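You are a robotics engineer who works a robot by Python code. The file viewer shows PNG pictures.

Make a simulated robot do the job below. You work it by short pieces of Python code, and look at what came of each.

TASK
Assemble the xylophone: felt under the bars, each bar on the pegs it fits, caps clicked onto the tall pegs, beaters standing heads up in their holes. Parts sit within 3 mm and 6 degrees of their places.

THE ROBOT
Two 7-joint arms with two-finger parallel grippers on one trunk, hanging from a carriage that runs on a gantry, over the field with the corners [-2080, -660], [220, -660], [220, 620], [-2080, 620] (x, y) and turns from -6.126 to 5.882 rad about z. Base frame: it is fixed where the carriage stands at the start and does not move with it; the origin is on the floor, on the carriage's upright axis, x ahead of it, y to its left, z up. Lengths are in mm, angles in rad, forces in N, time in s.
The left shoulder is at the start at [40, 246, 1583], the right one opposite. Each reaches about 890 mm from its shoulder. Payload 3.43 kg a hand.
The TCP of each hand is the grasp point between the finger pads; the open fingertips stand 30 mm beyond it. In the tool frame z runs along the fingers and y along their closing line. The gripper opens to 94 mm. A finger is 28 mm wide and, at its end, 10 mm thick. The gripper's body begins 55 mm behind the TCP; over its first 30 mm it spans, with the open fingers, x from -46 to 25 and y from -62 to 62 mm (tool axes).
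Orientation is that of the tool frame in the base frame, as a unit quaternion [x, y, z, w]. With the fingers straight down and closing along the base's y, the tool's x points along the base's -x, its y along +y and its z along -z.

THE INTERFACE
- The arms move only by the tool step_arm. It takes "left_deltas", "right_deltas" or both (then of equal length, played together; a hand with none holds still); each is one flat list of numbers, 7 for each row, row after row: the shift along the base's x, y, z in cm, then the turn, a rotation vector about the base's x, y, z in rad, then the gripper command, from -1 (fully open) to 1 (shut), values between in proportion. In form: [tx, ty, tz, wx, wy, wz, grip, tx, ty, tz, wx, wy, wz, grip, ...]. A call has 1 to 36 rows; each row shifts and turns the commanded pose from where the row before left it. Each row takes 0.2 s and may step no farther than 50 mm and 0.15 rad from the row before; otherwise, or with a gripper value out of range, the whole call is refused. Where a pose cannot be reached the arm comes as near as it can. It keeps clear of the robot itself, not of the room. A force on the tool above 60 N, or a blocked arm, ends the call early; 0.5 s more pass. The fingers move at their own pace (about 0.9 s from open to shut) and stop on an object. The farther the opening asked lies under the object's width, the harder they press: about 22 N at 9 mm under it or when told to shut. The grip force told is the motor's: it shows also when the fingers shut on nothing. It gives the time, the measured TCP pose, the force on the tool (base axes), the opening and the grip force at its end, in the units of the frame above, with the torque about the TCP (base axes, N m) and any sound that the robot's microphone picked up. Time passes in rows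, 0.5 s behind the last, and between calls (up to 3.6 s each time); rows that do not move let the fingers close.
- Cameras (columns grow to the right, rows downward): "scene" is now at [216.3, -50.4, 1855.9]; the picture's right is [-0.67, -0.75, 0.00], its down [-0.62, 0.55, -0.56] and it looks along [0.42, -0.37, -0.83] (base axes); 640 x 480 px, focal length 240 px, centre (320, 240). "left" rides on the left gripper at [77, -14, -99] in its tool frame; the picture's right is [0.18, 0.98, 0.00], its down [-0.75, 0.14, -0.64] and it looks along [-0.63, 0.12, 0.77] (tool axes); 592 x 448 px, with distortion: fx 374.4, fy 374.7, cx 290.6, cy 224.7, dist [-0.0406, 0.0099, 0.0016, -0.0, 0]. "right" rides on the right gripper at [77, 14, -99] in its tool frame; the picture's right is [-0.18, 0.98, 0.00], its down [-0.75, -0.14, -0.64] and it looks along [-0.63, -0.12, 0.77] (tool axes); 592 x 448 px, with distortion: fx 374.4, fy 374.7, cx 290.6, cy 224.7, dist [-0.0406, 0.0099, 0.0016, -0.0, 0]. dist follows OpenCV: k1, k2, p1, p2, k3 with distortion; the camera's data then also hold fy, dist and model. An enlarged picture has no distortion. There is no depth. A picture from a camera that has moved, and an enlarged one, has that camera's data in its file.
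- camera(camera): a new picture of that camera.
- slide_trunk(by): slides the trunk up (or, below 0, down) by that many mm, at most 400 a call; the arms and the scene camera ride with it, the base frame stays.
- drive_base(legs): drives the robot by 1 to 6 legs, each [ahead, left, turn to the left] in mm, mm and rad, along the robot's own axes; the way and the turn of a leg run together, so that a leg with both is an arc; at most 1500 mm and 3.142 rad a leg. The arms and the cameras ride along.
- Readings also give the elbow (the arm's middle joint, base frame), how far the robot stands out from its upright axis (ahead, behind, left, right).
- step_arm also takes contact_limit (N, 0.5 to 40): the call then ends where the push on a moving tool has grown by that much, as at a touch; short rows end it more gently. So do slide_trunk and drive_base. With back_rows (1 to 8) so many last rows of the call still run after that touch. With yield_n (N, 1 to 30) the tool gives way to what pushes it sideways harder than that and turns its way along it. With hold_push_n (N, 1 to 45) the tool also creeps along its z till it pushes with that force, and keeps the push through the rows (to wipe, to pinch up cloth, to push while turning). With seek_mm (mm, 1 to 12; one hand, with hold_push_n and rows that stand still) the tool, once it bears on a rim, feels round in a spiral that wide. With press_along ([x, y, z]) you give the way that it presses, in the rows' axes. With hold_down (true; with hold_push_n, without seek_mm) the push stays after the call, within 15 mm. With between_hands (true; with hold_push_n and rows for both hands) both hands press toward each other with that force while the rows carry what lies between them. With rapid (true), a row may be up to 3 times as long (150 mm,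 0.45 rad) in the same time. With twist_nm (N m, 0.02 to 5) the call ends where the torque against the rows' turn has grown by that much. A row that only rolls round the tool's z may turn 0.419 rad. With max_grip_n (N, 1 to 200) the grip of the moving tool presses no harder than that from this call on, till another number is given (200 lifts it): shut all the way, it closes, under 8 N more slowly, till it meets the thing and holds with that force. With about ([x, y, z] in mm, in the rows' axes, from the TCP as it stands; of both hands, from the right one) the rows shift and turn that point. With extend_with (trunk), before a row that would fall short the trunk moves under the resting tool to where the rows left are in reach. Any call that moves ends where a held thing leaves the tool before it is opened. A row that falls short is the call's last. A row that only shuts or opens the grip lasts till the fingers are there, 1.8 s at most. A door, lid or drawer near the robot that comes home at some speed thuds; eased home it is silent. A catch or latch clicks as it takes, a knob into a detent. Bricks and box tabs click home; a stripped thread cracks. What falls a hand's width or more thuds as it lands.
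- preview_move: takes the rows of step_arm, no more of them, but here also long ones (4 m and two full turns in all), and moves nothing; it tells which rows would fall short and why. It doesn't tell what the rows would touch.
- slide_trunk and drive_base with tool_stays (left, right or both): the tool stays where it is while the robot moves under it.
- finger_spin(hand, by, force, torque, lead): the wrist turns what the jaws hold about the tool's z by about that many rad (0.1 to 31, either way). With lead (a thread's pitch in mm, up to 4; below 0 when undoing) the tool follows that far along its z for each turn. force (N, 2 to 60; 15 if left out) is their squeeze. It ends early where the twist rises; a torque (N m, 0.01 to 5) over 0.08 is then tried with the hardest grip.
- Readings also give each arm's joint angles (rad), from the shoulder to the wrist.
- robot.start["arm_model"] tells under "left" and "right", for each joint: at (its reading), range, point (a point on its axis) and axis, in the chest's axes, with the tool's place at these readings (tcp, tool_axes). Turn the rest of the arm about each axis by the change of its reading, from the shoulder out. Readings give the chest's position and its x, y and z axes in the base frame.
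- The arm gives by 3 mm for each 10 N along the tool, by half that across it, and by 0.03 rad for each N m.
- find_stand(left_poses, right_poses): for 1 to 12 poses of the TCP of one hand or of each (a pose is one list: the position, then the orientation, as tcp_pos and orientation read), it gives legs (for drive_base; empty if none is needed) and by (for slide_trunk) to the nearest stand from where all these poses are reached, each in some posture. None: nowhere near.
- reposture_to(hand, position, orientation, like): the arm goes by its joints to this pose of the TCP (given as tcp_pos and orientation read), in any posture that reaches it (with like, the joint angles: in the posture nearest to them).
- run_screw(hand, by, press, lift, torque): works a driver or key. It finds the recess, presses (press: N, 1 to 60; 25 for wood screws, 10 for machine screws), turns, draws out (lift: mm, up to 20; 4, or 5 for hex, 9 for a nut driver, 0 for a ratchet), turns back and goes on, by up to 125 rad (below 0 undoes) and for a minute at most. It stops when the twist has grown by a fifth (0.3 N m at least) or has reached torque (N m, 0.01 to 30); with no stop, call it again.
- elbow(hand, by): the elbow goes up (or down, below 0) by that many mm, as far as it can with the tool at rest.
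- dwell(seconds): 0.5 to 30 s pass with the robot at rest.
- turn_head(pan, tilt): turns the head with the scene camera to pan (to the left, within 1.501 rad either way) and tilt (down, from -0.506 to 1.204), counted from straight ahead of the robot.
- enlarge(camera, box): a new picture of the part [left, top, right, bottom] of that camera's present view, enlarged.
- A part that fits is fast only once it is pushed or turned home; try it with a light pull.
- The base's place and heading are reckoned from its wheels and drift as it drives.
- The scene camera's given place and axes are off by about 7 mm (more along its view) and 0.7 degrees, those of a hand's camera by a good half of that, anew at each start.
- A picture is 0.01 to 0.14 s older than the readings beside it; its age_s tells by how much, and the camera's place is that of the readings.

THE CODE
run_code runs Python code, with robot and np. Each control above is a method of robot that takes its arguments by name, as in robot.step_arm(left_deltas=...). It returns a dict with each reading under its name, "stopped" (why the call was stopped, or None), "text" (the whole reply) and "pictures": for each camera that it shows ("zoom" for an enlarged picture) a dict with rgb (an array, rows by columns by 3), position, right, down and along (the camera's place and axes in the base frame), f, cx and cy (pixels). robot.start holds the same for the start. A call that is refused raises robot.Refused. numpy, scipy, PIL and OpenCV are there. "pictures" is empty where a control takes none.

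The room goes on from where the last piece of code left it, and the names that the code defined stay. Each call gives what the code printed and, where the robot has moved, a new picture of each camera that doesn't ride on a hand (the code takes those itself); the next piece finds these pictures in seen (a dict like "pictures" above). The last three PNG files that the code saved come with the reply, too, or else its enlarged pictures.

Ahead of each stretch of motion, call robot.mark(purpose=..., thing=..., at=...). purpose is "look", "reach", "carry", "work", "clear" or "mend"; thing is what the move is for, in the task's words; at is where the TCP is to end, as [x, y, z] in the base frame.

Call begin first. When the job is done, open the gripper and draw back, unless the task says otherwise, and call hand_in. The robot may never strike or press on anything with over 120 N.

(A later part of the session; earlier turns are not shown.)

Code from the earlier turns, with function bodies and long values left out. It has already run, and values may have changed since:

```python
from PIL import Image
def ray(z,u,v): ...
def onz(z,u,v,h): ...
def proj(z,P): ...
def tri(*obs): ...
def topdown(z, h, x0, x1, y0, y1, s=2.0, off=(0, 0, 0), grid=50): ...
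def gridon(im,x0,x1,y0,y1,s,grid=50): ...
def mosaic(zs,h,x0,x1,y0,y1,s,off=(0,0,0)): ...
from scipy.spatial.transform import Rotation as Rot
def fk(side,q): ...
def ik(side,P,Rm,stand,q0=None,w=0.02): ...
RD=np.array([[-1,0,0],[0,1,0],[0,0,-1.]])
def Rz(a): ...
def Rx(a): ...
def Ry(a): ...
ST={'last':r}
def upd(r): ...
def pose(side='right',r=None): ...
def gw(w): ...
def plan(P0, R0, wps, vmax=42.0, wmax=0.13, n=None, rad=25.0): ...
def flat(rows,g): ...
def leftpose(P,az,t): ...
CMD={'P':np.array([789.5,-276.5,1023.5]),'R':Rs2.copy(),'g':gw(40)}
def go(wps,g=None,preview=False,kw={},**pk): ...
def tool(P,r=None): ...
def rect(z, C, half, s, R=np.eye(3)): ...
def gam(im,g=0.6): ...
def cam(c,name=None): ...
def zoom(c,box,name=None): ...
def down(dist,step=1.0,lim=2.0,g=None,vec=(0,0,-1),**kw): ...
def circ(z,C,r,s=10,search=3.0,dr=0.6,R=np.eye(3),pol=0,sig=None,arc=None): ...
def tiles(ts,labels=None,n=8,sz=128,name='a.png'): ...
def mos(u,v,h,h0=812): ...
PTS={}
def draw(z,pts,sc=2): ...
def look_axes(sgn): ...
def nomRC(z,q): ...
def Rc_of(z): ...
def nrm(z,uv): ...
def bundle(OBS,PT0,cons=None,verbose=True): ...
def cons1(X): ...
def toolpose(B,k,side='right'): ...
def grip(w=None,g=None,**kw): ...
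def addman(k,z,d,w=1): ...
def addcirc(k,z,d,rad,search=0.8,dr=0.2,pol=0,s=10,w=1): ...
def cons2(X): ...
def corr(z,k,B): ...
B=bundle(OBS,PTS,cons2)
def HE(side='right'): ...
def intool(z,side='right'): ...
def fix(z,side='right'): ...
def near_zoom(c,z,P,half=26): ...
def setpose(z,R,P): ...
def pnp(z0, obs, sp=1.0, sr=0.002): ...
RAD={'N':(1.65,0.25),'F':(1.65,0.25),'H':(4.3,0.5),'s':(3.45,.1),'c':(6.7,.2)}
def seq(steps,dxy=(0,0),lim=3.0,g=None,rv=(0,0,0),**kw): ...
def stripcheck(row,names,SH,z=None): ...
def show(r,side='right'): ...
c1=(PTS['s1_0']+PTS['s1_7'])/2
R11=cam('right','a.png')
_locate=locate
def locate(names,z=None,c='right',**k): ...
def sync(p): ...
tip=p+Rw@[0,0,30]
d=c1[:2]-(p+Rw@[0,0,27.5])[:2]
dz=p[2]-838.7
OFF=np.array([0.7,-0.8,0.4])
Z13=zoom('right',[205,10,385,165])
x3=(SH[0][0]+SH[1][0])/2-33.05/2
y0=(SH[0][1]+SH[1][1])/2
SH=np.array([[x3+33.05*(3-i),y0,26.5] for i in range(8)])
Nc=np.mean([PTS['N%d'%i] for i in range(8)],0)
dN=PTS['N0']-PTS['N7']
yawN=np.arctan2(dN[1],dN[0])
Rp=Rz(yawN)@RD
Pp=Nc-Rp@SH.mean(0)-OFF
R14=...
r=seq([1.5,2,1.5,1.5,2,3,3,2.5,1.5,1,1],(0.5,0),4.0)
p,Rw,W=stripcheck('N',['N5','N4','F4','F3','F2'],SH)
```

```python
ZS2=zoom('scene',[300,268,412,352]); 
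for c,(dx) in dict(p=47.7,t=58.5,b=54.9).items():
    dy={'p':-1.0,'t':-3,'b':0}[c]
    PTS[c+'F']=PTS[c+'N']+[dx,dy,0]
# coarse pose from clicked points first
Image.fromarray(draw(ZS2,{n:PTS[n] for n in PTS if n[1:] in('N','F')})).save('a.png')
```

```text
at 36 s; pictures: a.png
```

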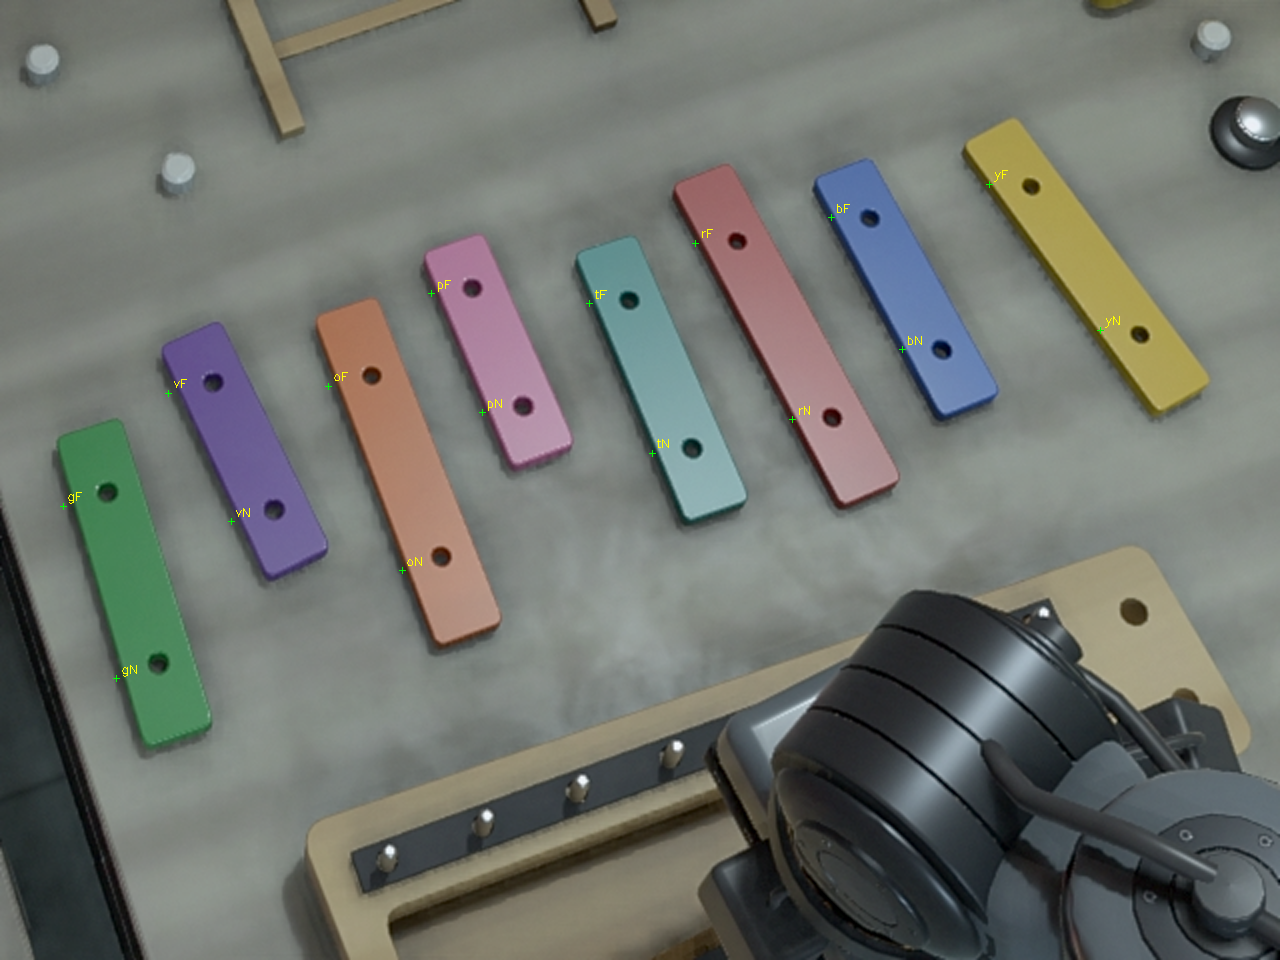

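```python
clk=dict(gF=(107,492),gN=(158,663),vF=(213,382),vN=(274,510),oF=(372,376),oN=(441,557),pF=(472,288),pN=(523,406),tF=(629,300),tN=(692,448),rF=(737,241),rN=(832,417),bF=(870,218),bN=(942,350),yF=(1031,186),yN=(1140,334),c0=(42,60),c1=(178,168),c6=(1213,34),F0=(388,851),F1=(486,816),F2=(582,781),F3=(676,746),F7=(1046,609))
UV={}
for n,(u,v) in clk.items():
    uv=((u+.5)/2-.5,(v+.5)/2-.5)
    if n[1] in 'NF':
        C=onz(ZS2,*uv,808); Q,rd,sc,t=circ(ZS2,C,3.4,search=1,dr=.3,pol=1); uv=proj(ZS2,Q)[0]
    UV[n]=uv
known=[n for n in UV if n not in('oN','pF','tF','bF','bN')]
Rs_,Ps_,x,res=pnp(ZS2,[(nrm(ZS2,UV[n]),PTS[n],0.3 if n[0] not in 'cy' else .6) for n in known],sp=8,sr=0.012)
print(x,dict(zip(known,res.round(2).tolist())))
zs=setpose(ZS2,Rs_,Ps_); SCN=(Rs_,Ps_)
for n in UV:
    if n[1] in 'NF':
        Q=onz(zs,*UV[n],807.9); print(n,Q,Q-PTS[n]); PTS[n]=Q if n not in known else (Q+PTS[n])/2
for c in 'roygtbvp':
    d=PTS[c+'F']-PTS[c+'N']; print(c,np.linalg.norm(d).round(2),np.arctan2(d[1],d[0]).round(3))
print('H1',onz(zs,(1134.5)/2-.5,611.5/2-.5,829.4))
im=rect(zs,(709,-224,807.9),(75,20),6); Image.fromarray(im).save('a.png')
prof=im[430:470].astype(float).mean(0); g=np.abs(np.diff(prof[:,0]-prof[:,1])); print(np.argsort(-g)[:8]/6)
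```

```text
[-6.16  6.18  6.07  5.36 -4.03 17.08] {'gF': 0.15, 'gN': 0.14, 'vF': 0.26, 'vN': 0.28, 'oF': 0.72, 'pN': 0.09, 'tN': 0.01, 'rF': 0.08, 'rN': 0.13, 'yF': 0.11, 'yN': 0.57, 'c0': 1.01, 'c1': 0.89, 'c6': 0.03, 'F0': 0.34, 'F1': 0.04, 'F2': 0.11, 'F3': 0.11, 'F7': 1.44}
gF [738.08  28.38 807.9 ] [-0.04 -0.12 -0.06]
gN [676.02  30.98 807.9 ] [ 0.12  0.11 -0.06]
vF [762.92 -20.6  807.9 ] [-0.15 -0.19 -0.06]
vN [711.8  -25.09 807.9 ] [-0.03 -0.27 -0.05]
oF [745.38 -75.72 807.9 ] [ 0.62 -0.5  -0.06]
oN [676.11 -74.35 807.9 ] [ 1.58 -0.24 -0.06]
pF [ 763.64 -123.19  807.9 ] [ 0.04  0.8  -0.06]
pN [ 715.85 -122.94  807.9 ] [-0.05  0.05 -0.06]
tF [ 739.16 -175.84  807.9 ] [ 0.03  0.75 -0.07]
tN [ 680.66 -173.6   807.9 ] [ 0.03 -0.01 -0.07]
rF [ 746.3  -223.53  807.9 ] [-0.01 -0.07 -0.04]
rN [ 673.47 -225.85  807.9 ] [-0.    0.13 -0.09]
bF [ 737.26 -274.32  807.9 ] [ 0.12  1.02 -0.06]
bN [ 682.31 -275.05  807.9 ] [ 0.07  0.29 -0.06]
yF [ 727.73 -337.62  807.9 ] [ 0.1   0.09 -0.06]
yN [ 662.43 -346.03  807.9 ] [-0.25  0.56 -0.07]
r 72.88 0.033
o 68.97 -0.016
y 65.7 0.132
g 62.19 -0.04
t 58.56 -0.038
b 54.95 0.013
v 51.37 0.087
p 47.76 -0.005
H1 [ 572.51 -284.18  829.4 ]
[33.17 33.33 33.   32.83 33.5  33.67 32.67 32.5 ]
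at 36 s; pictures: a.png
```

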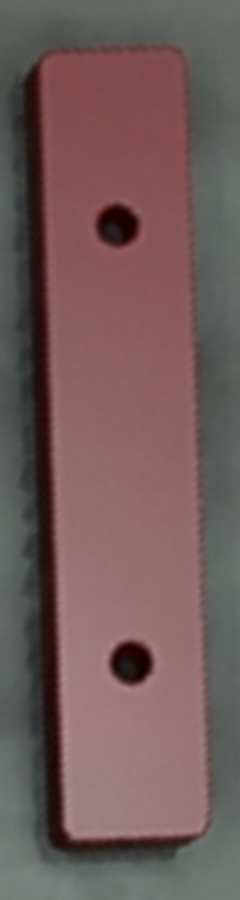

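```python
OFF=np.array([0.4,-0.5,0.0])
BAR=dict(r='red',o='orange',y='yellow',g='green',t='teal',b='blue',v='purple',p='pink'); IDX={c:i for i,c in enumerate('roygtbvp')}
def run(wps,tail,g=None,**pk):
    # flowing path to wps[-1], whose last millimetres are slow and vertical
    wps=list(wps); end=np.array(wps[-1][0],float)
    wps[-1]=(end+[0,0,sum(tail)],wps[-1][1])
    rows=plan(CMD['P'],CMD['R'],wps,**pk)
    rows=np.vstack([rows]+[[0,0,-t/10,0,0,0] for t in tail])
    g=CMD['g'] if g is None else g
    r=upd(robot.step_arm(right_deltas=flat(rows,g))); CMD['g']=g; CMD['P']=end
    for w in wps:
        if w[1] is not None: CMD['R']=w[1]
    show(r)
    assert not r['stopped'] and 'out of reach' not in r['text']
    return r
def inhand_bar(c,name='a.png'):
    L=np.linalg.norm((PTS['F%d'%IDX[c]]-PTS['N%d'%IDX[c]])[:2])
    zn=zoom('right',[215,40,375,300]); zt=intool(zn); ts=[]; H=[]
    for C in [(L/2,0,26),(-L/2,0,26)]:
        zz=intool(near_zoom('right',zt if False else intool(R14),C,37))
        P,rd,sc,t=circ(zz,C,3.45,search=2.5,dr=0.12); H.append(P); ts.append(t)
    o=zt['position']; k=L/np.linalg.norm(H[0]-H[1]); H=[o+(h-o)*k for h in H]
    print('in hand',c,H,'yaw',np.arctan2(*(H[0]-H[1])[[1,0]]).round(4))
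    return np.array(H),ts
def pick_bar(c):
    C=(PTS[c+'N']+PTS[c+'F'])/2; d=PTS[c+'F']-PTS[c+'N']; Rg=Rz(np.arctan2(d[1],d[0]))@RD
    P=np.r_[C[:2],834.0]-OFF
    robot.mark(purpose='reach',thing=BAR[c]+' bar',at=P.tolist())
    up=CMD['P'].copy(); up[2]=903
    run([(up,None),(np.r_[P[:2],890],Rg),(P,None)],[5,3,1.5],g=gw(38),rad=22)
    r=grip(g=1.0)
    assert 22<r['right_gripper_width']<26
    return inhand_bar(c)
robot.mark(purpose='clear',thing='second felt strip',at=[522,-135,900])
r=grip(w=38)
H,ts=pick_bar('r')
tiles(ts,n=2,sz=200,name='c.png')
R15=cam('right','a.png'); L15=zoom('left',[205,128,395,270],'b.png')
```

```text
t 37.1 right [ 521.8 -134.8  861.3] rv [-0.0022, 0.0022, 1.6543] w 37.9 gf 0.1 F [0.3, -0.2, 0.2] T [0.0, 0.0, 0.0] chest z 1503.0
t 41.3 right [ 710.3 -224.5  831.9] rv [0.002, 0.004, 0.038] w 37.9 gf 0.1 F [-0.6, 0.1, -0.2] T [-0.02, 0.01, 0.06] chest z 1503.0
t 42.3 right [ 710.4 -224.5  832. ] rv [0.002, 0.004, 0.038] w 24.3 gf 21.8 F [-0.1, -0.2, 0.8] T [0.0, -0.04, 0.0] chest z 1503.0
in hand r [array([35.82,  0.07, 24.31]), array([-36.96,  -0.01,  24.31])] yaw 0.0011
at 42 s; pictures: scene, c.png, a.png, b.png
```

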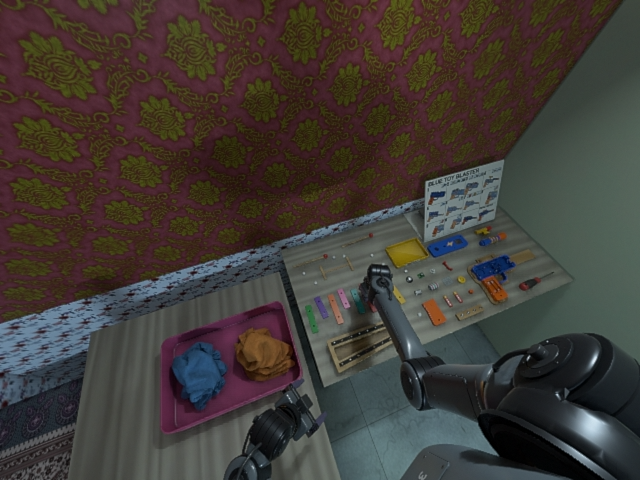

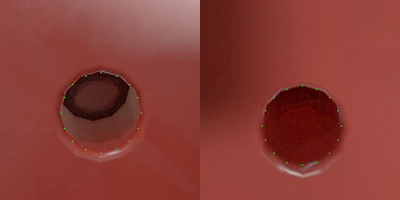

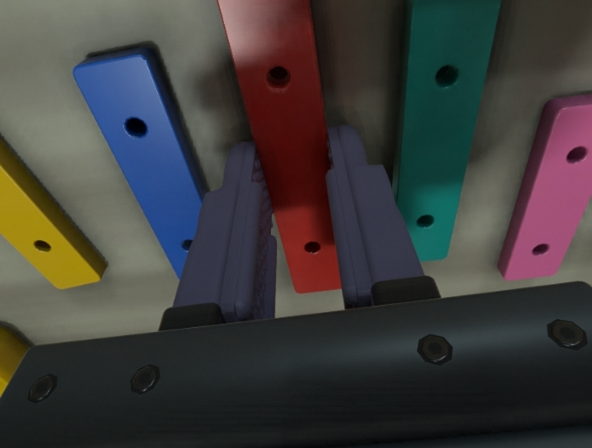

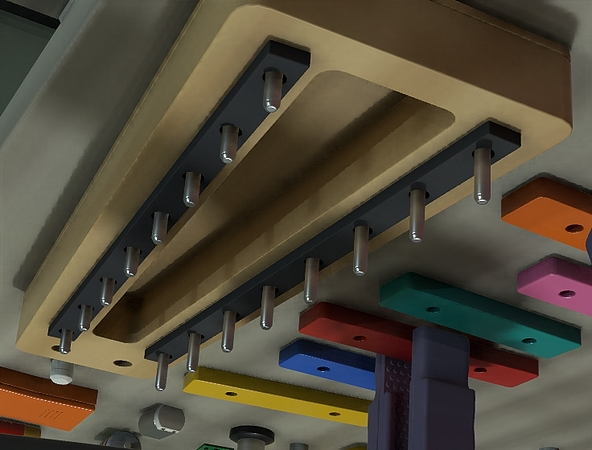

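```python
def hover_bar(c,H):
    i=IDX[c]; N,F=PTS['N%d'%i],PTS['F%d'%i]; d=F-N
    Rp=Rz(np.arctan2(d[1],d[0])-np.arctan2(*(H[0]-H[1])[[1,0]])*-1)@RD
    P=(N+F)/2-Rp@H.mean(0)-OFF; P[2]=850.6+4.5+7.5+H[0][2]
    robot.mark(purpose='carry',thing=BAR[c]+' bar',at=[P[0],P[1],866])
    up=CMD['P'].copy(); up[2]=P[2]+12
    run([(up,None),(P+[0,0,14],Rp),(P,None)],[3,2],rad=22)
def check_bar(c,H,names=None):
    i=IDX[c]
    if names is None: names=['%s%d'%(k,j) for j in (i-2,i-1,i+1,i+2) if 0<=j<8 for k in 'NF']
    z=cam('right'); 
    zt=intool(z); z0=fix(z)
    vis=[]
    Rt,Tt=HE(); Rw=Rc_of(z0)@Rt.T; p=z0['position']-Rw@Tt; w=ST['last']['right_gripper_width']
    for n in names:
        q=(PTS[n]-p)@Rw; hid=False
        for t in np.linspace(0,1,120):
            s=Tt+(q-Tt)*t
            if abs(s[0])<16 and s[2]<32 and w/2-2<abs(s[1])<w/2+(12 if s[2]>9 else 19): hid=True
            if s[0]<27 and s[2]<-53: hid=True
            if abs(s[1])<14.5 and H[0][2]<s[2]<H[0][2]+8 and abs(s[0])<70: hid=True
        if not hid: vis.append(n)
    H2,ts=inhand_bar(c)
    p,Rw,_,_=locate(vis,z,extra=ts)
    W=p+H2@Rw.T; e=np.array([W[0]-PTS['N%d'%i],W[1]-PTS['F%d'%i]])
    print('tcp',p,Rot.from_matrix(Rw@RD.T).as_rotvec()*1000,'act-cmd',p-CMD['P'],'\nerr',e[0],e[1])
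    Image.fromarray(draw(setpose(z,Rw@Rt,p+Rw@Tt),{n:PTS[n] for n in PTS if n[0] in 'NF'},sc=1.5)).save('a.png')
    ZL_=zoom('left',[205,110,395,255]); Image.fromarray(draw(corr(ZL_,'L3',B),{'n':W[0],'f':W[1],**{n:PTS[n] for n in PTS if n[0] in 'NF'}},sc=1.5)).save('b.png')
    return p,e,H2
hover_bar('r',H)
p,e,H=check_bar('r',H,['N1','N2','N3','F1','F2','F3','oN','vN','gN'])
```

```text
t 45.0 right [548.5 -16.3 885.5] rv [0.0, 0.004, 0.038] w 24.3 gf 21.8 F [0.5, -0.1, 0.0] T [-0.01, 0.02, 0.02] chest z 1502.9
in hand r [array([36.06,  0.11, 23.76]), array([-36.72,   0.03,  23.76])] yaw 0.0011
pnp [-0.55  0.09 -0.63  0.51  1.36  0.49] res {'N1': 0.03, 'N2': 0.05, 'N3': 0.04, 'F2': 0.15, 'F3': 0.13}
tcp [548.48 -17.   885.54] [ 0.92  4.26 35.39] act-cmd [ 0.68 -0.19 -1.37] 
err [-0.06  0.25 18.05] [-0.07  0.47 10.94]
at 45 s; pictures: scene, c.png, a.png, b.png
```

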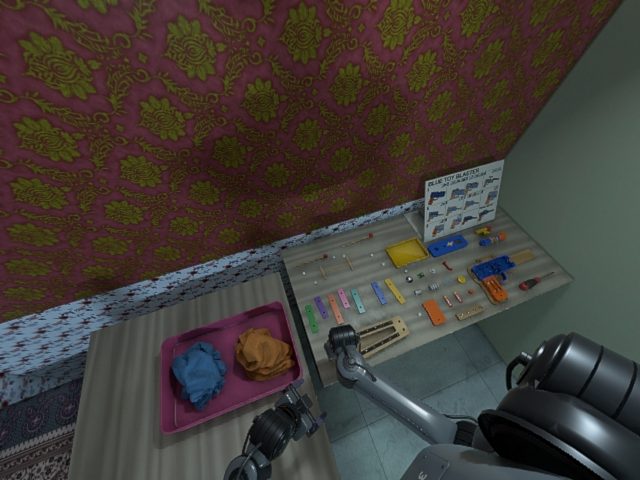

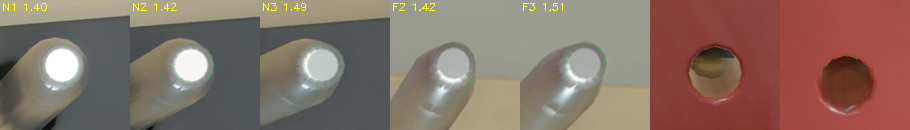

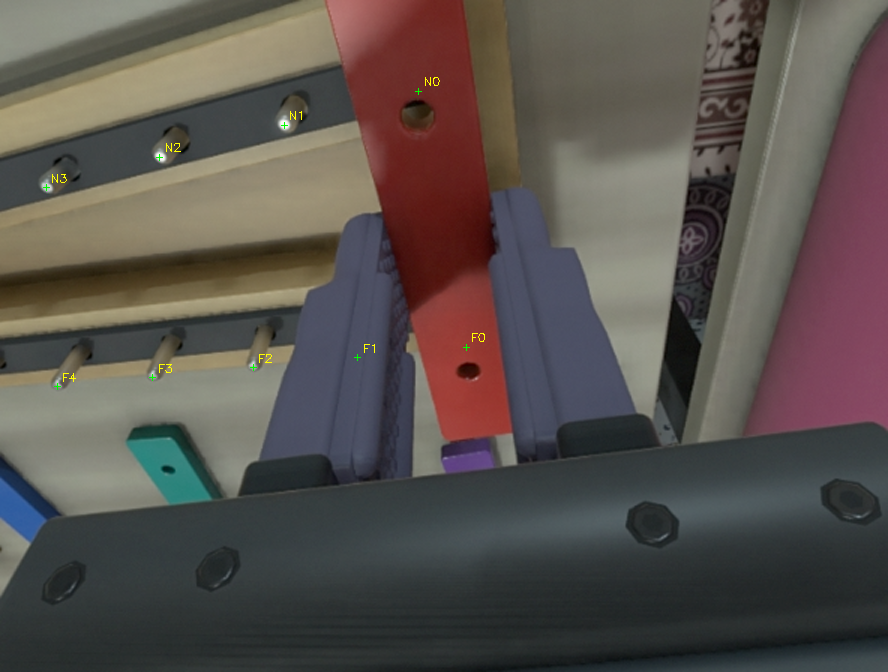

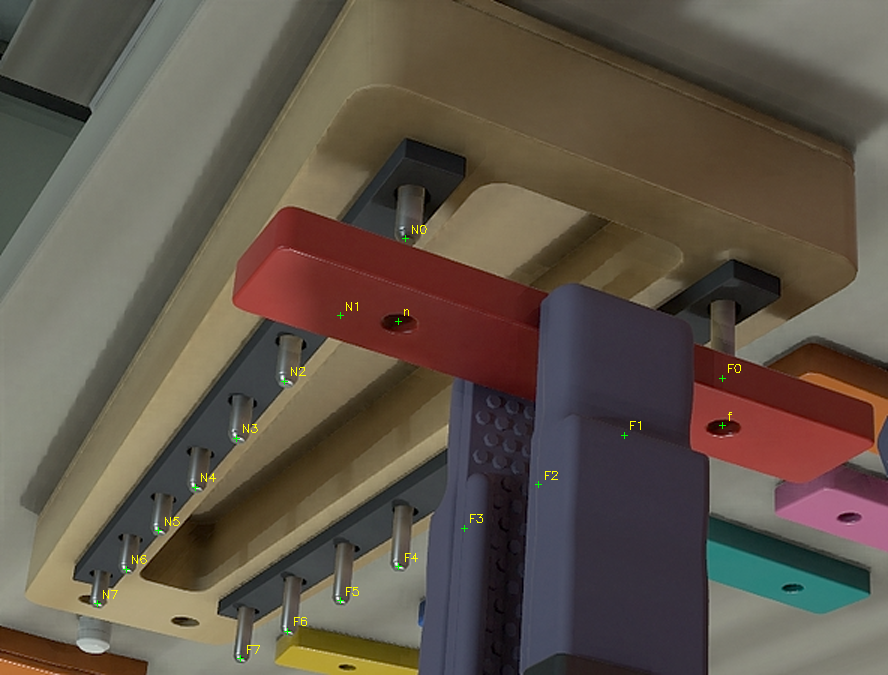

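```python
r=seq([2,2,2,2.5,2.5,2,2.5,2,1.5,1,1,1],(0,-0.3),3.5)
p,e,H=check_bar('r',H,['N0','F0','N1','N2','F2','F3'])
```

```text
t 47.6 right [548.  -16.6 867.8] rv [0.0, 0.004, 0.038] w 24.3 gf 21.9 F [-0.9, -0.9, 0.2] T [0.0, 0.0, 0.04] chest z 1502.9
  > stopped in row 11 (right hand): the force on the tool changed by as much as was asked; the commanded pose now lies on the row's line, as far along as the tool got
in hand r [array([36.1 ,  0.11, 23.91]), array([-36.68,   0.13,  23.91])] yaw -0.0003
pnp [-1.65  1.25 -0.42  0.17 -0.69 -1.5 ] res {'F0': 0.14, 'N1': 0.09, 'N2': 0.15, 'F2': 0.1, 'F3': 0.94}
tcp [548.8  -16.59 867.31] [ 0.73  0.87 34.79] act-cmd [ 1.    0.52 -0.49] 
err [ 0.3   0.68 -0.46] [ 0.29  0.95 -7.33]
at 48 s; pictures: scene, c.png, a.png, b.png
```

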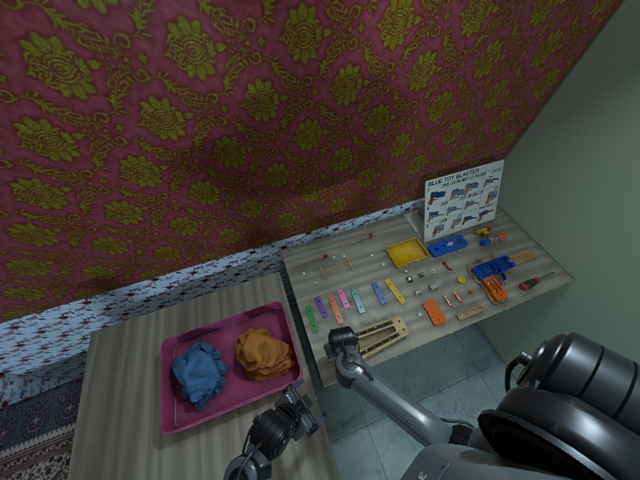

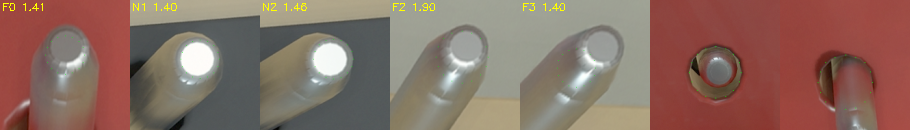

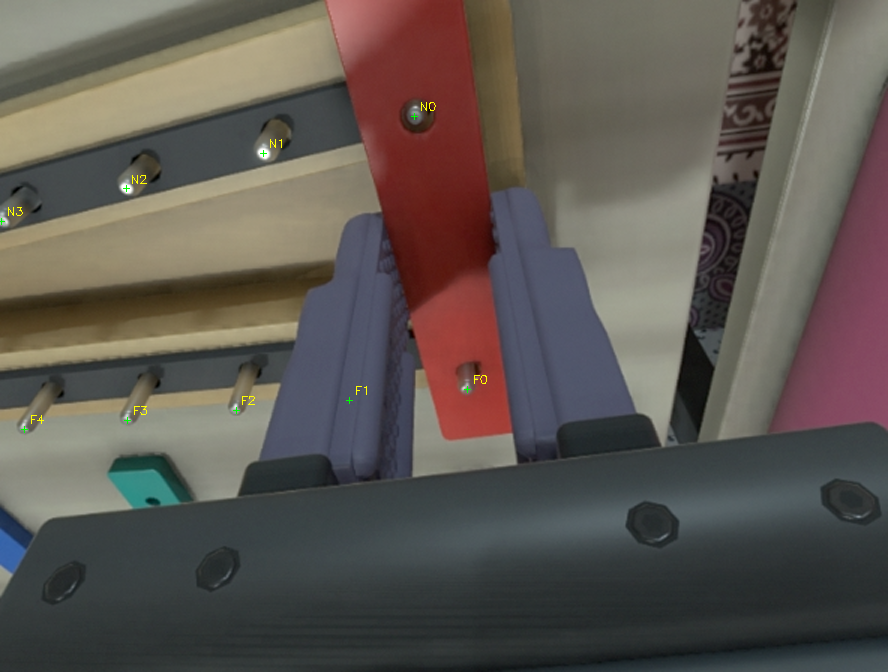

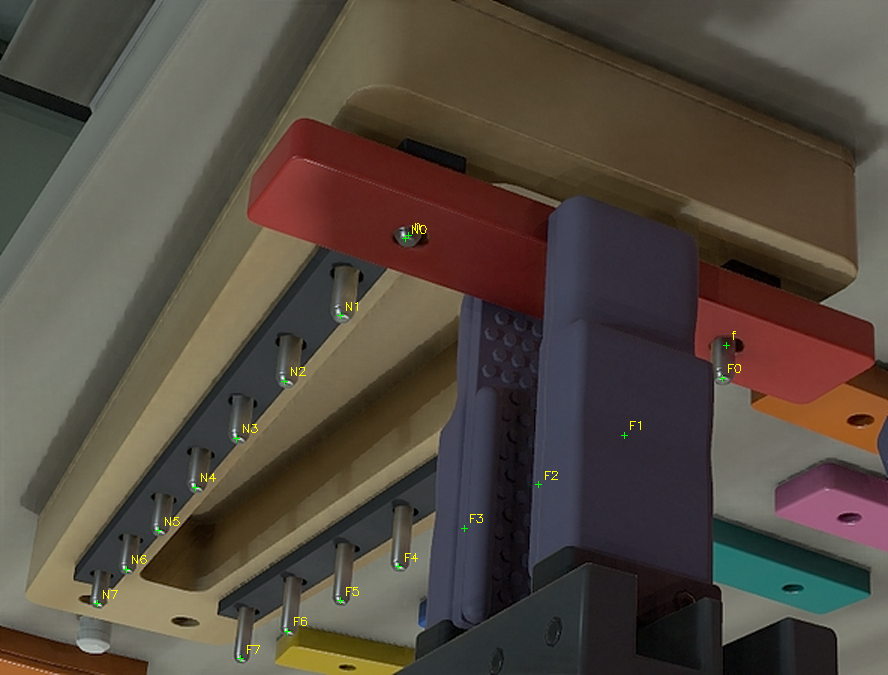

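```python
OFF=np.array([0.6,-0.1,-1.4]); RAD['N']=RAD['F']=(1.5,0.15)
CMD['P'][2]=867.5
def pick_bar(c):
    C=(PTS[c+'N']+PTS[c+'F'])/2; d=PTS[c+'F']-PTS[c+'N']; Rg=Rz(np.arctan2(d[1],d[0])-0.004)@RD
    P=np.r_[C[:2],834.2]-OFF
    robot.mark(purpose='reach',thing=BAR[c]+' bar',at=P.tolist())
    up=CMD['P'].copy(); up[2]=903
    run([(up,None),(np.r_[P[:2],888],Rg),(P,None)],[5,3,1.5],g=gw(38),rad=22)
    r=grip(g=1.0)
    assert 22<r['right_gripper_width']<26
    return inhand_bar(c)
def hover_bar(c,H):
    i=IDX[c]; N,F=PTS['N%d'%i],PTS['F%d'%i]; d=F-N
    Rp=Rz(np.arctan2(d[1],d[0])-0.003)@RD
    P=(N+F)/2-Rp@H.mean(0)-OFF; P[2]=850.6+3.5+9+H[0][2]-OFF[2]
    robot.mark(purpose='carry',thing=BAR[c]+' bar',at=[P[0],P[1],874])
    up=CMD['P'].copy(); up[2]=P[2]+12
    run([(up,None),(P+[0,0,14],Rp),(P,None)],[3,2],rad=22)
def release(thing,w=38):
    robot.mark(purpose='clear',thing=thing,at=(CMD['P']+[0,0,30]).tolist())
    return grip(w=w)
release('red bar')
H,ts=pick_bar('o')
hover_bar('o',H)
p,e,H=check_bar('o',H)
```

```text
t 48.4 right [548.5 -16.5 867.8] rv [0.0, 0.004, 0.038] w 38.2 gf 0.1 F [1.0, -0.1, 0.3] T [0.02, 0.01, -0.01] chest z 1502.9
t 50.9 right [712.4 -74.6 836. ] rv [0.0, 0.0, -0.018] w 38.2 gf 0.1 F [-0.1, -0.2, 0.5] T [0.01, 0.01, -0.02] chest z 1502.9
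t 51.7 right [711.9 -74.6 836. ] rv [0.0, 0.0, -0.018] w 24.1 gf 21.9 F [-0.6, 0.6, -0.3] T [-0.01, -0.03, 0.01] chest z 1502.9
in hand o [array([34.74, -0.08, 27.52]), array([-34.47,  -0.01,  27.52])] yaw -0.0011
t 53.8 right [549.3 -51.1 891.5] rv [0.004, -0.002, 0.028] w 24.1 gf 22.5 F [0.0, 0.3, -0.3] T [0.0, -0.01, 0.0] chest z 1502.9
in hand o [array([34.82, -0.02, 27.19]), array([-34.39,   0.04,  27.19])] yaw -0.0008
pnp [-0.65 -0.46 -0.59 -0.47 -0.08 -0.42] res {'N0': 0.05, 'N2': 0.06, 'N3': 0.02, 'F3': 0.06}
tcp [548.73 -50.02 891.43] [ 4.63  0.26 24.3 ] act-cmd [-0.58  0.07 -0.59] 
err [-1.28  0.57 20.36] [-1.27  0.13 13.56]
at 54 s; pictures: scene, c.png, a.png, b.png
```

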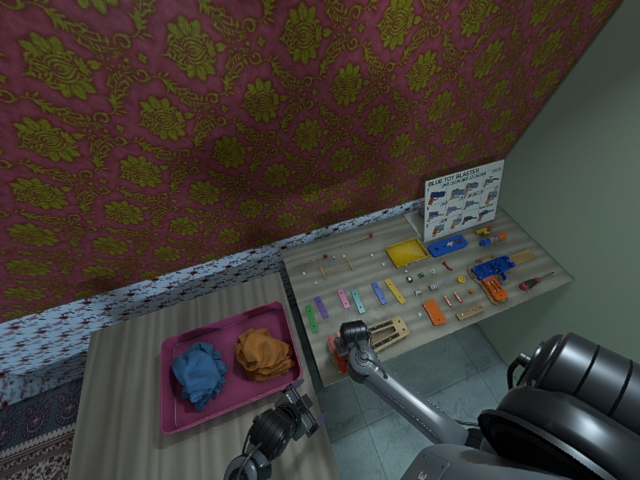

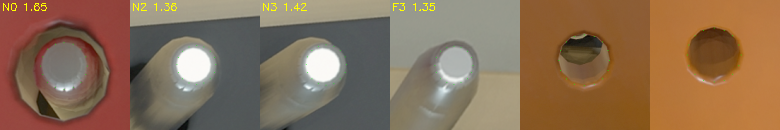

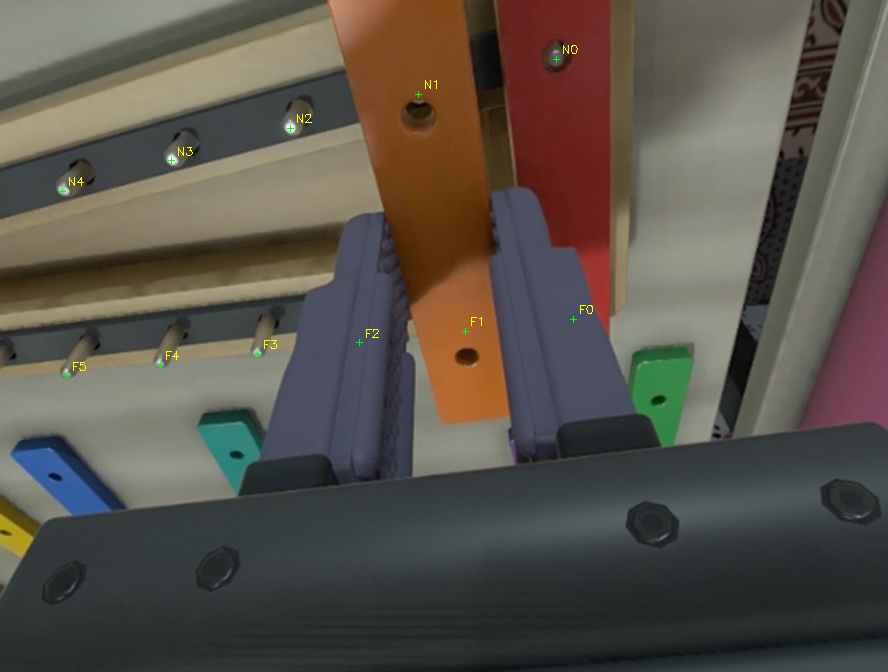

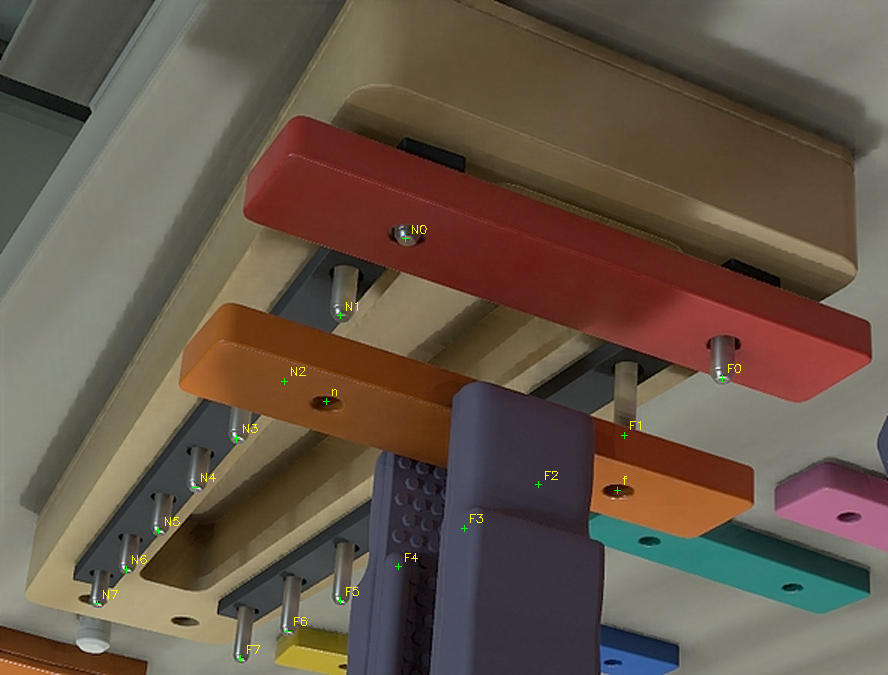

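```python
def lower_bar(p,e,zend=874.3,k=0.75):
    d=p[2]-zend; st=np.array([1.5,2,2,2.5,2.5,2.3,2,1.3,1.0]); st*=d/st.sum()
    return seq(st,-k*e.mean(0)[:2],3.5)
r=lower_bar(p,e)
p,e,H=check_bar('o',H,['N0','F1','N2','N3','F3','F4'])
```

```text
t 56.0 right [549.7 -49.8 875.9] rv [0.004, 0.0, 0.028] w 24.1 gf 21.6 F [-0.7, 0.2, 0.1] T [0.02, -0.04, 0.01] chest z 1502.9
in hand o [array([34.97, -0.02, 27.03]), array([-34.24,   0.01,  27.03])] yaw -0.0005
pnp [-0.5   1.02 -0.85  0.48  0.99  0.17] res {'N0': 0.07, 'F1': 0.29, 'N2': 0.04, 'N3': 0.04, 'F3': 0.18, 'F4': 0.06}
tcp [550.27 -49.95 875.27] [ 4.77  1.61 25.52] act-cmd [0.   0.41 0.38] 
err [0.08 0.6  4.4 ] [ 0.09  0.23 -2.49]
at 56 s; pictures: scene, c.png, a.png, b.png
```

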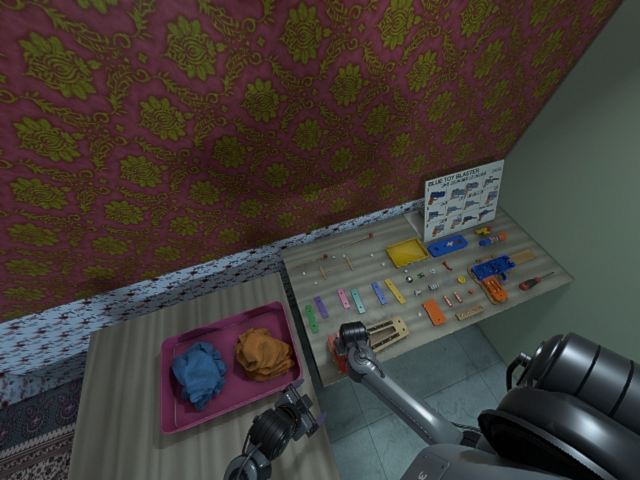

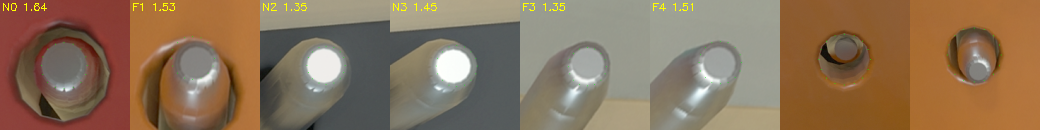

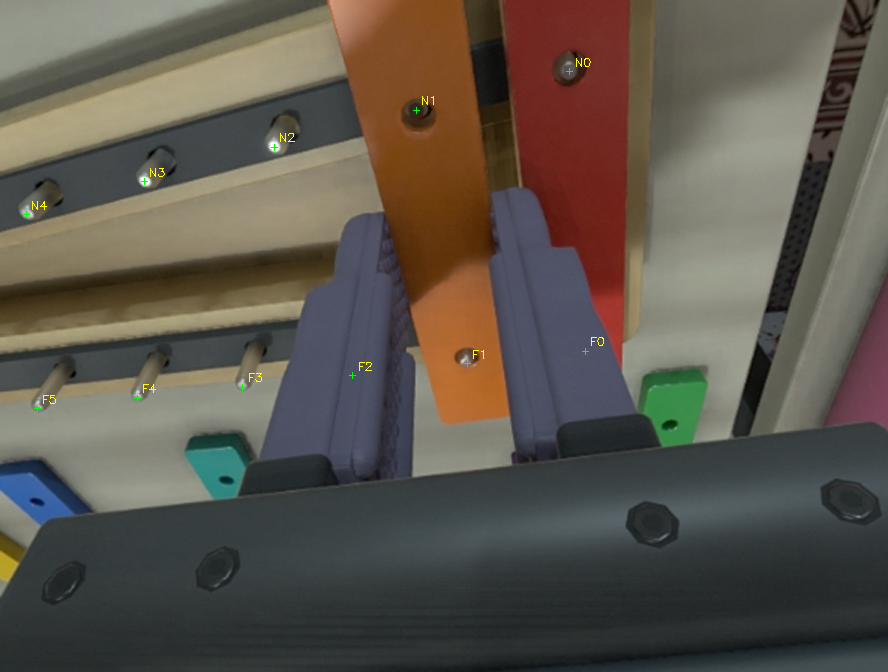

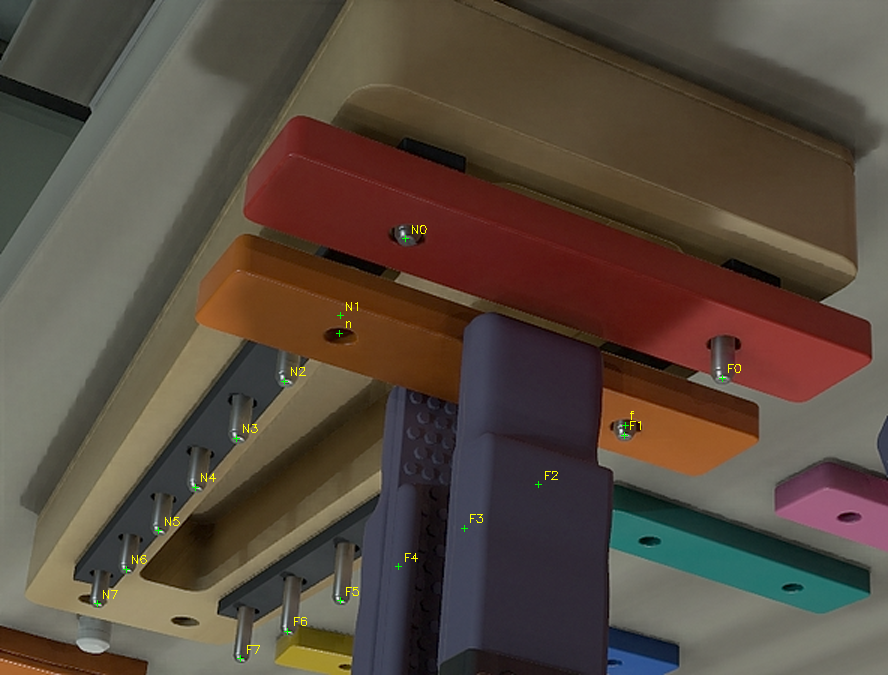

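```python
OFF=np.array([0.2,0.1,-0.6])
release('orange bar')
H,ts=pick_bar('y')
hover_bar('y',H)
p,e,H=check_bar('y',H)
```

```text
t 56.7 right [549.7 -49.7 875.8] rv [0.004, 0.0, 0.028] w 37.8 gf 0.1 F [0.2, 0.6, -0.3] T [0.02, 0.0, -0.01] chest z 1502.9
t 59.8 right [ 695.5 -342.2  833.2] rv [0.004, -0.002, 0.1221] w 37.8 gf 0.0 F [-0.2, 0.5, 0.6] T [0.0, 0.0, 0.03] chest z 1503.2
t 60.5 right [ 695.6 -342.2  833.2] rv [0.004, -0.002, 0.1301] w 24.1 gf 22.2 F [0.1, 0.9, 0.3] T [0.04, -0.01, 0.0] chest z 1503.2
in hand y [array([33.57, -0.08, 25.64]), array([-32.06,   0.06,  25.64])] yaw -0.0022
t 63.4 right [552.7 -83.2 889.1] rv [0.0, 0.002, 0.03] w 24.2 gf 22.3 F [0.0, -1.0, 0.3] T [0.01, 0.01, 0.02] chest z 1502.8
in hand y [array([33.82,  0.03, 25.39]), array([-31.81,   0.17,  25.39])] yaw -0.0021
pnp [-0.31  1.34 -0.17  0.41  0.91  0.4 ] res {'N0': 0.08, 'F0': 0.09, 'N1': 0.12, 'N3': 0.06, 'N4': 0.06, 'F4': 0.08}
tcp [552.08 -82.06 888.79] [-1.91  0.96 29.72] act-cmd [ 0.74  1.24 -0.56] 
err [ 0.27  1.17 19.55] [ 0.26  1.2  12.71]
at 63 s; pictures: scene, c.png, a.png, b.png
```

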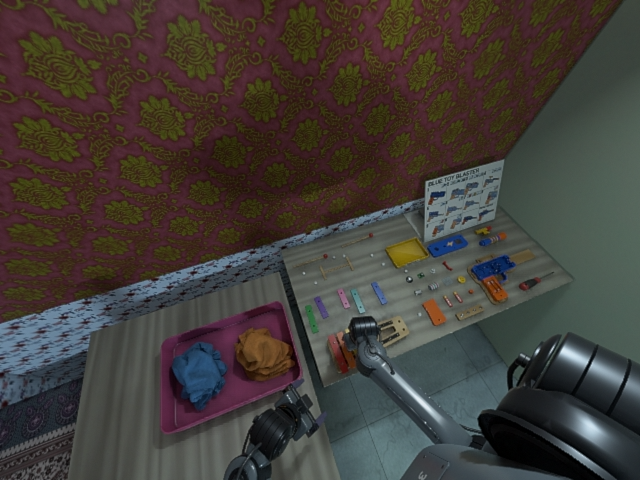

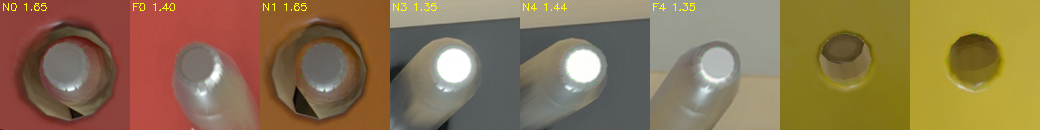

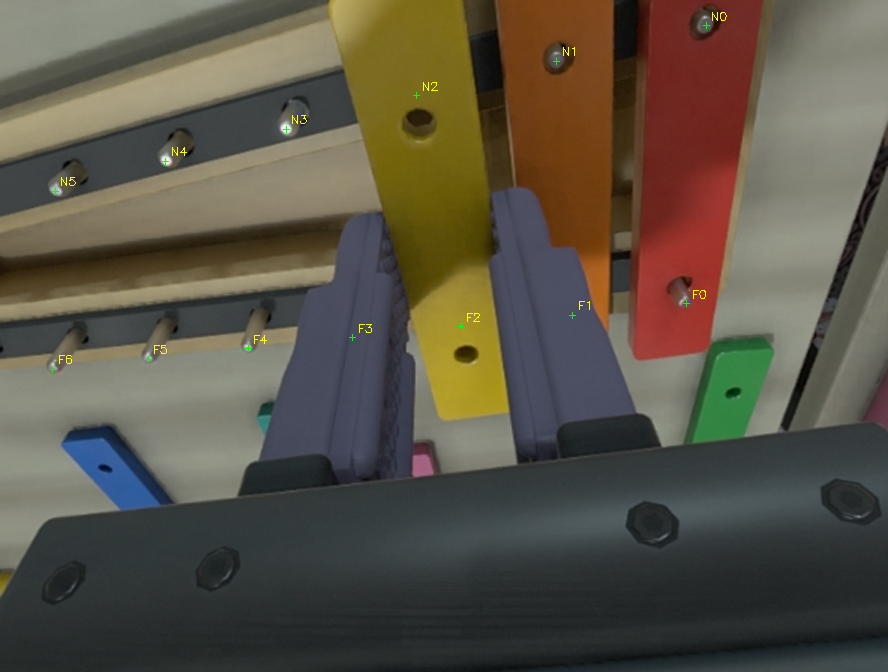

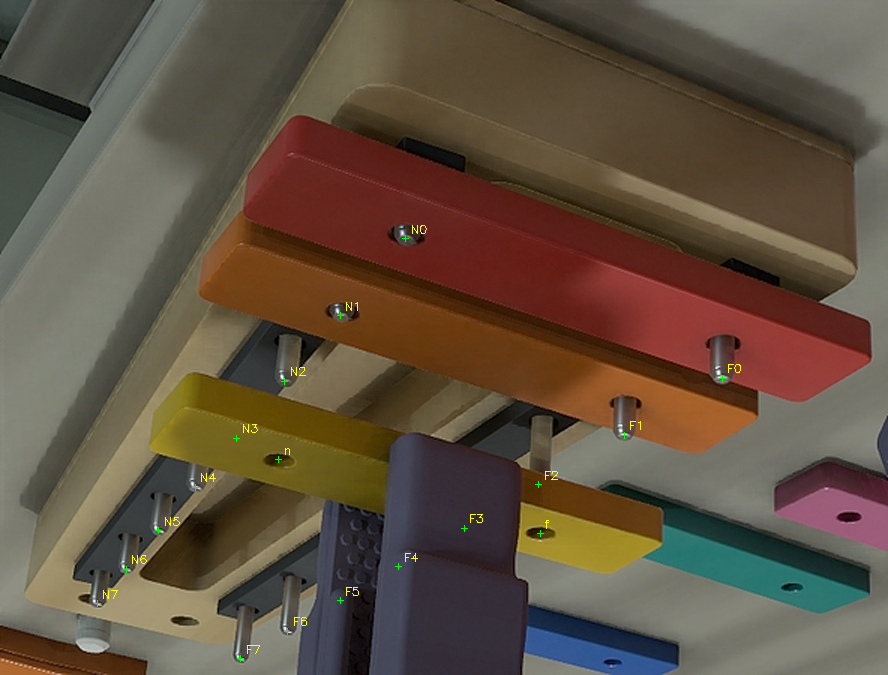

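```python
def seat(c,p,e):
    r=lower_bar(p,e,873.7,0.85); i=IDX[c]
    nm=['F%d'%i]+['%s%d'%(k,j) for j in (i-2,i-1,i+1,i+2) if 0<=j<8 for k in 'NF']
    p,e,H=check_bar(c,None if False else HH[0],nm)
    ok=p[2]<876 and e[0][2]<6.8 and np.abs(e[:,:2]).max()<1.4
    print('seated' if ok else 'NOT seated'); return ok
def nextbar(c):
    H,ts=pick_bar(c); hover_bar(c,H); p,e,H=check_bar(c,H); HH[0]=H; return p,e
HH=[H]
if seat('y',p,e):
    release('yellow bar'); p,e=nextbar('g')
```

```text
t 65.6 right [551.2 -83.8 875.2] rv [0.0, 0.0, 0.03] w 24.2 gf 22.3 F [0.5, -0.1, -0.8] T [0.01, 0.0, -0.02] chest z 1502.8
in hand y [array([33.76,  0.02, 25.49]), array([-31.87,   0.13,  25.49])] yaw -0.0017
pnp [-0.04 -0.02 -0.67  0.02  1.55 -0.48] res {'F2': 0.09, 'N0': 0.09, 'F0': 0.08, 'N1': 0.11, 'N3': 0.21, 'N4': 0.27, 'F4': 0.14}
tcp [551.29 -83.18 874.21] [-0.53  1.66 29.78] act-cmd [ 0.17  1.12 -0.04] 
err [-0.48  0.08  4.89] [-0.49  0.09 -1.99]
seated
t 66.3 right [551.2 -83.7 875.2] rv [0.0, 0.0, 0.03] w 37.8 gf 0.0 F [-0.8, -0.7, 0.7] T [-0.02, -0.02, -0.01] chest z 1502.8
t 68.7 right [707.4  30.4 835.3] rv [0.0, 0.004, -0.044] w 37.8 gf 0.0 F [0.4, 0.3, 0.0] T [0.0, 0.04, -0.01] chest z 1502.8
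t 69.7 right [707.   30.  833.3] rv [0.0, 0.004, -0.044] w 24.1 gf 22.3 F [0.0, 0.6, -0.5] T [-0.01, 0.01, -0.01] chest z 1502.8
in hand g [array([31.12, -0.07, 26.05]), array([-30.93,   0.1 ,  26.05])] yaw -0.0027
t 72.2 right [ 551.5 -116.8  888.9] rv [0.004, 0.0, 0.03] w 24.1 gf 22.2 F [0.1, 0.5, 0.5] T [0.02, 0.0, 0.01] chest z 1502.8
in hand g [array([31.51,  0.06, 25.55]), array([-30.53,   0.12,  25.55])] yaw -0.001
pnp [-0.11 -0.32 -0.11 -0.39 -0.09  1.4 ] res {'N1': 0.06, 'F1': 0.07, 'N2': 0.08, 'N4': 0.09, 'N5': 0.24, 'F5': 0.07}
tcp [ 551.88 -116.06  889.5 ] [ 4.37  1.63 28.91] act-cmd [ 0.2   0.26 -0.25] 
err [-0.44  0.38 20.12] [-0.44  0.29 13.26]
at 72 s; pictures: scene, c.png, a.png, b.png
```

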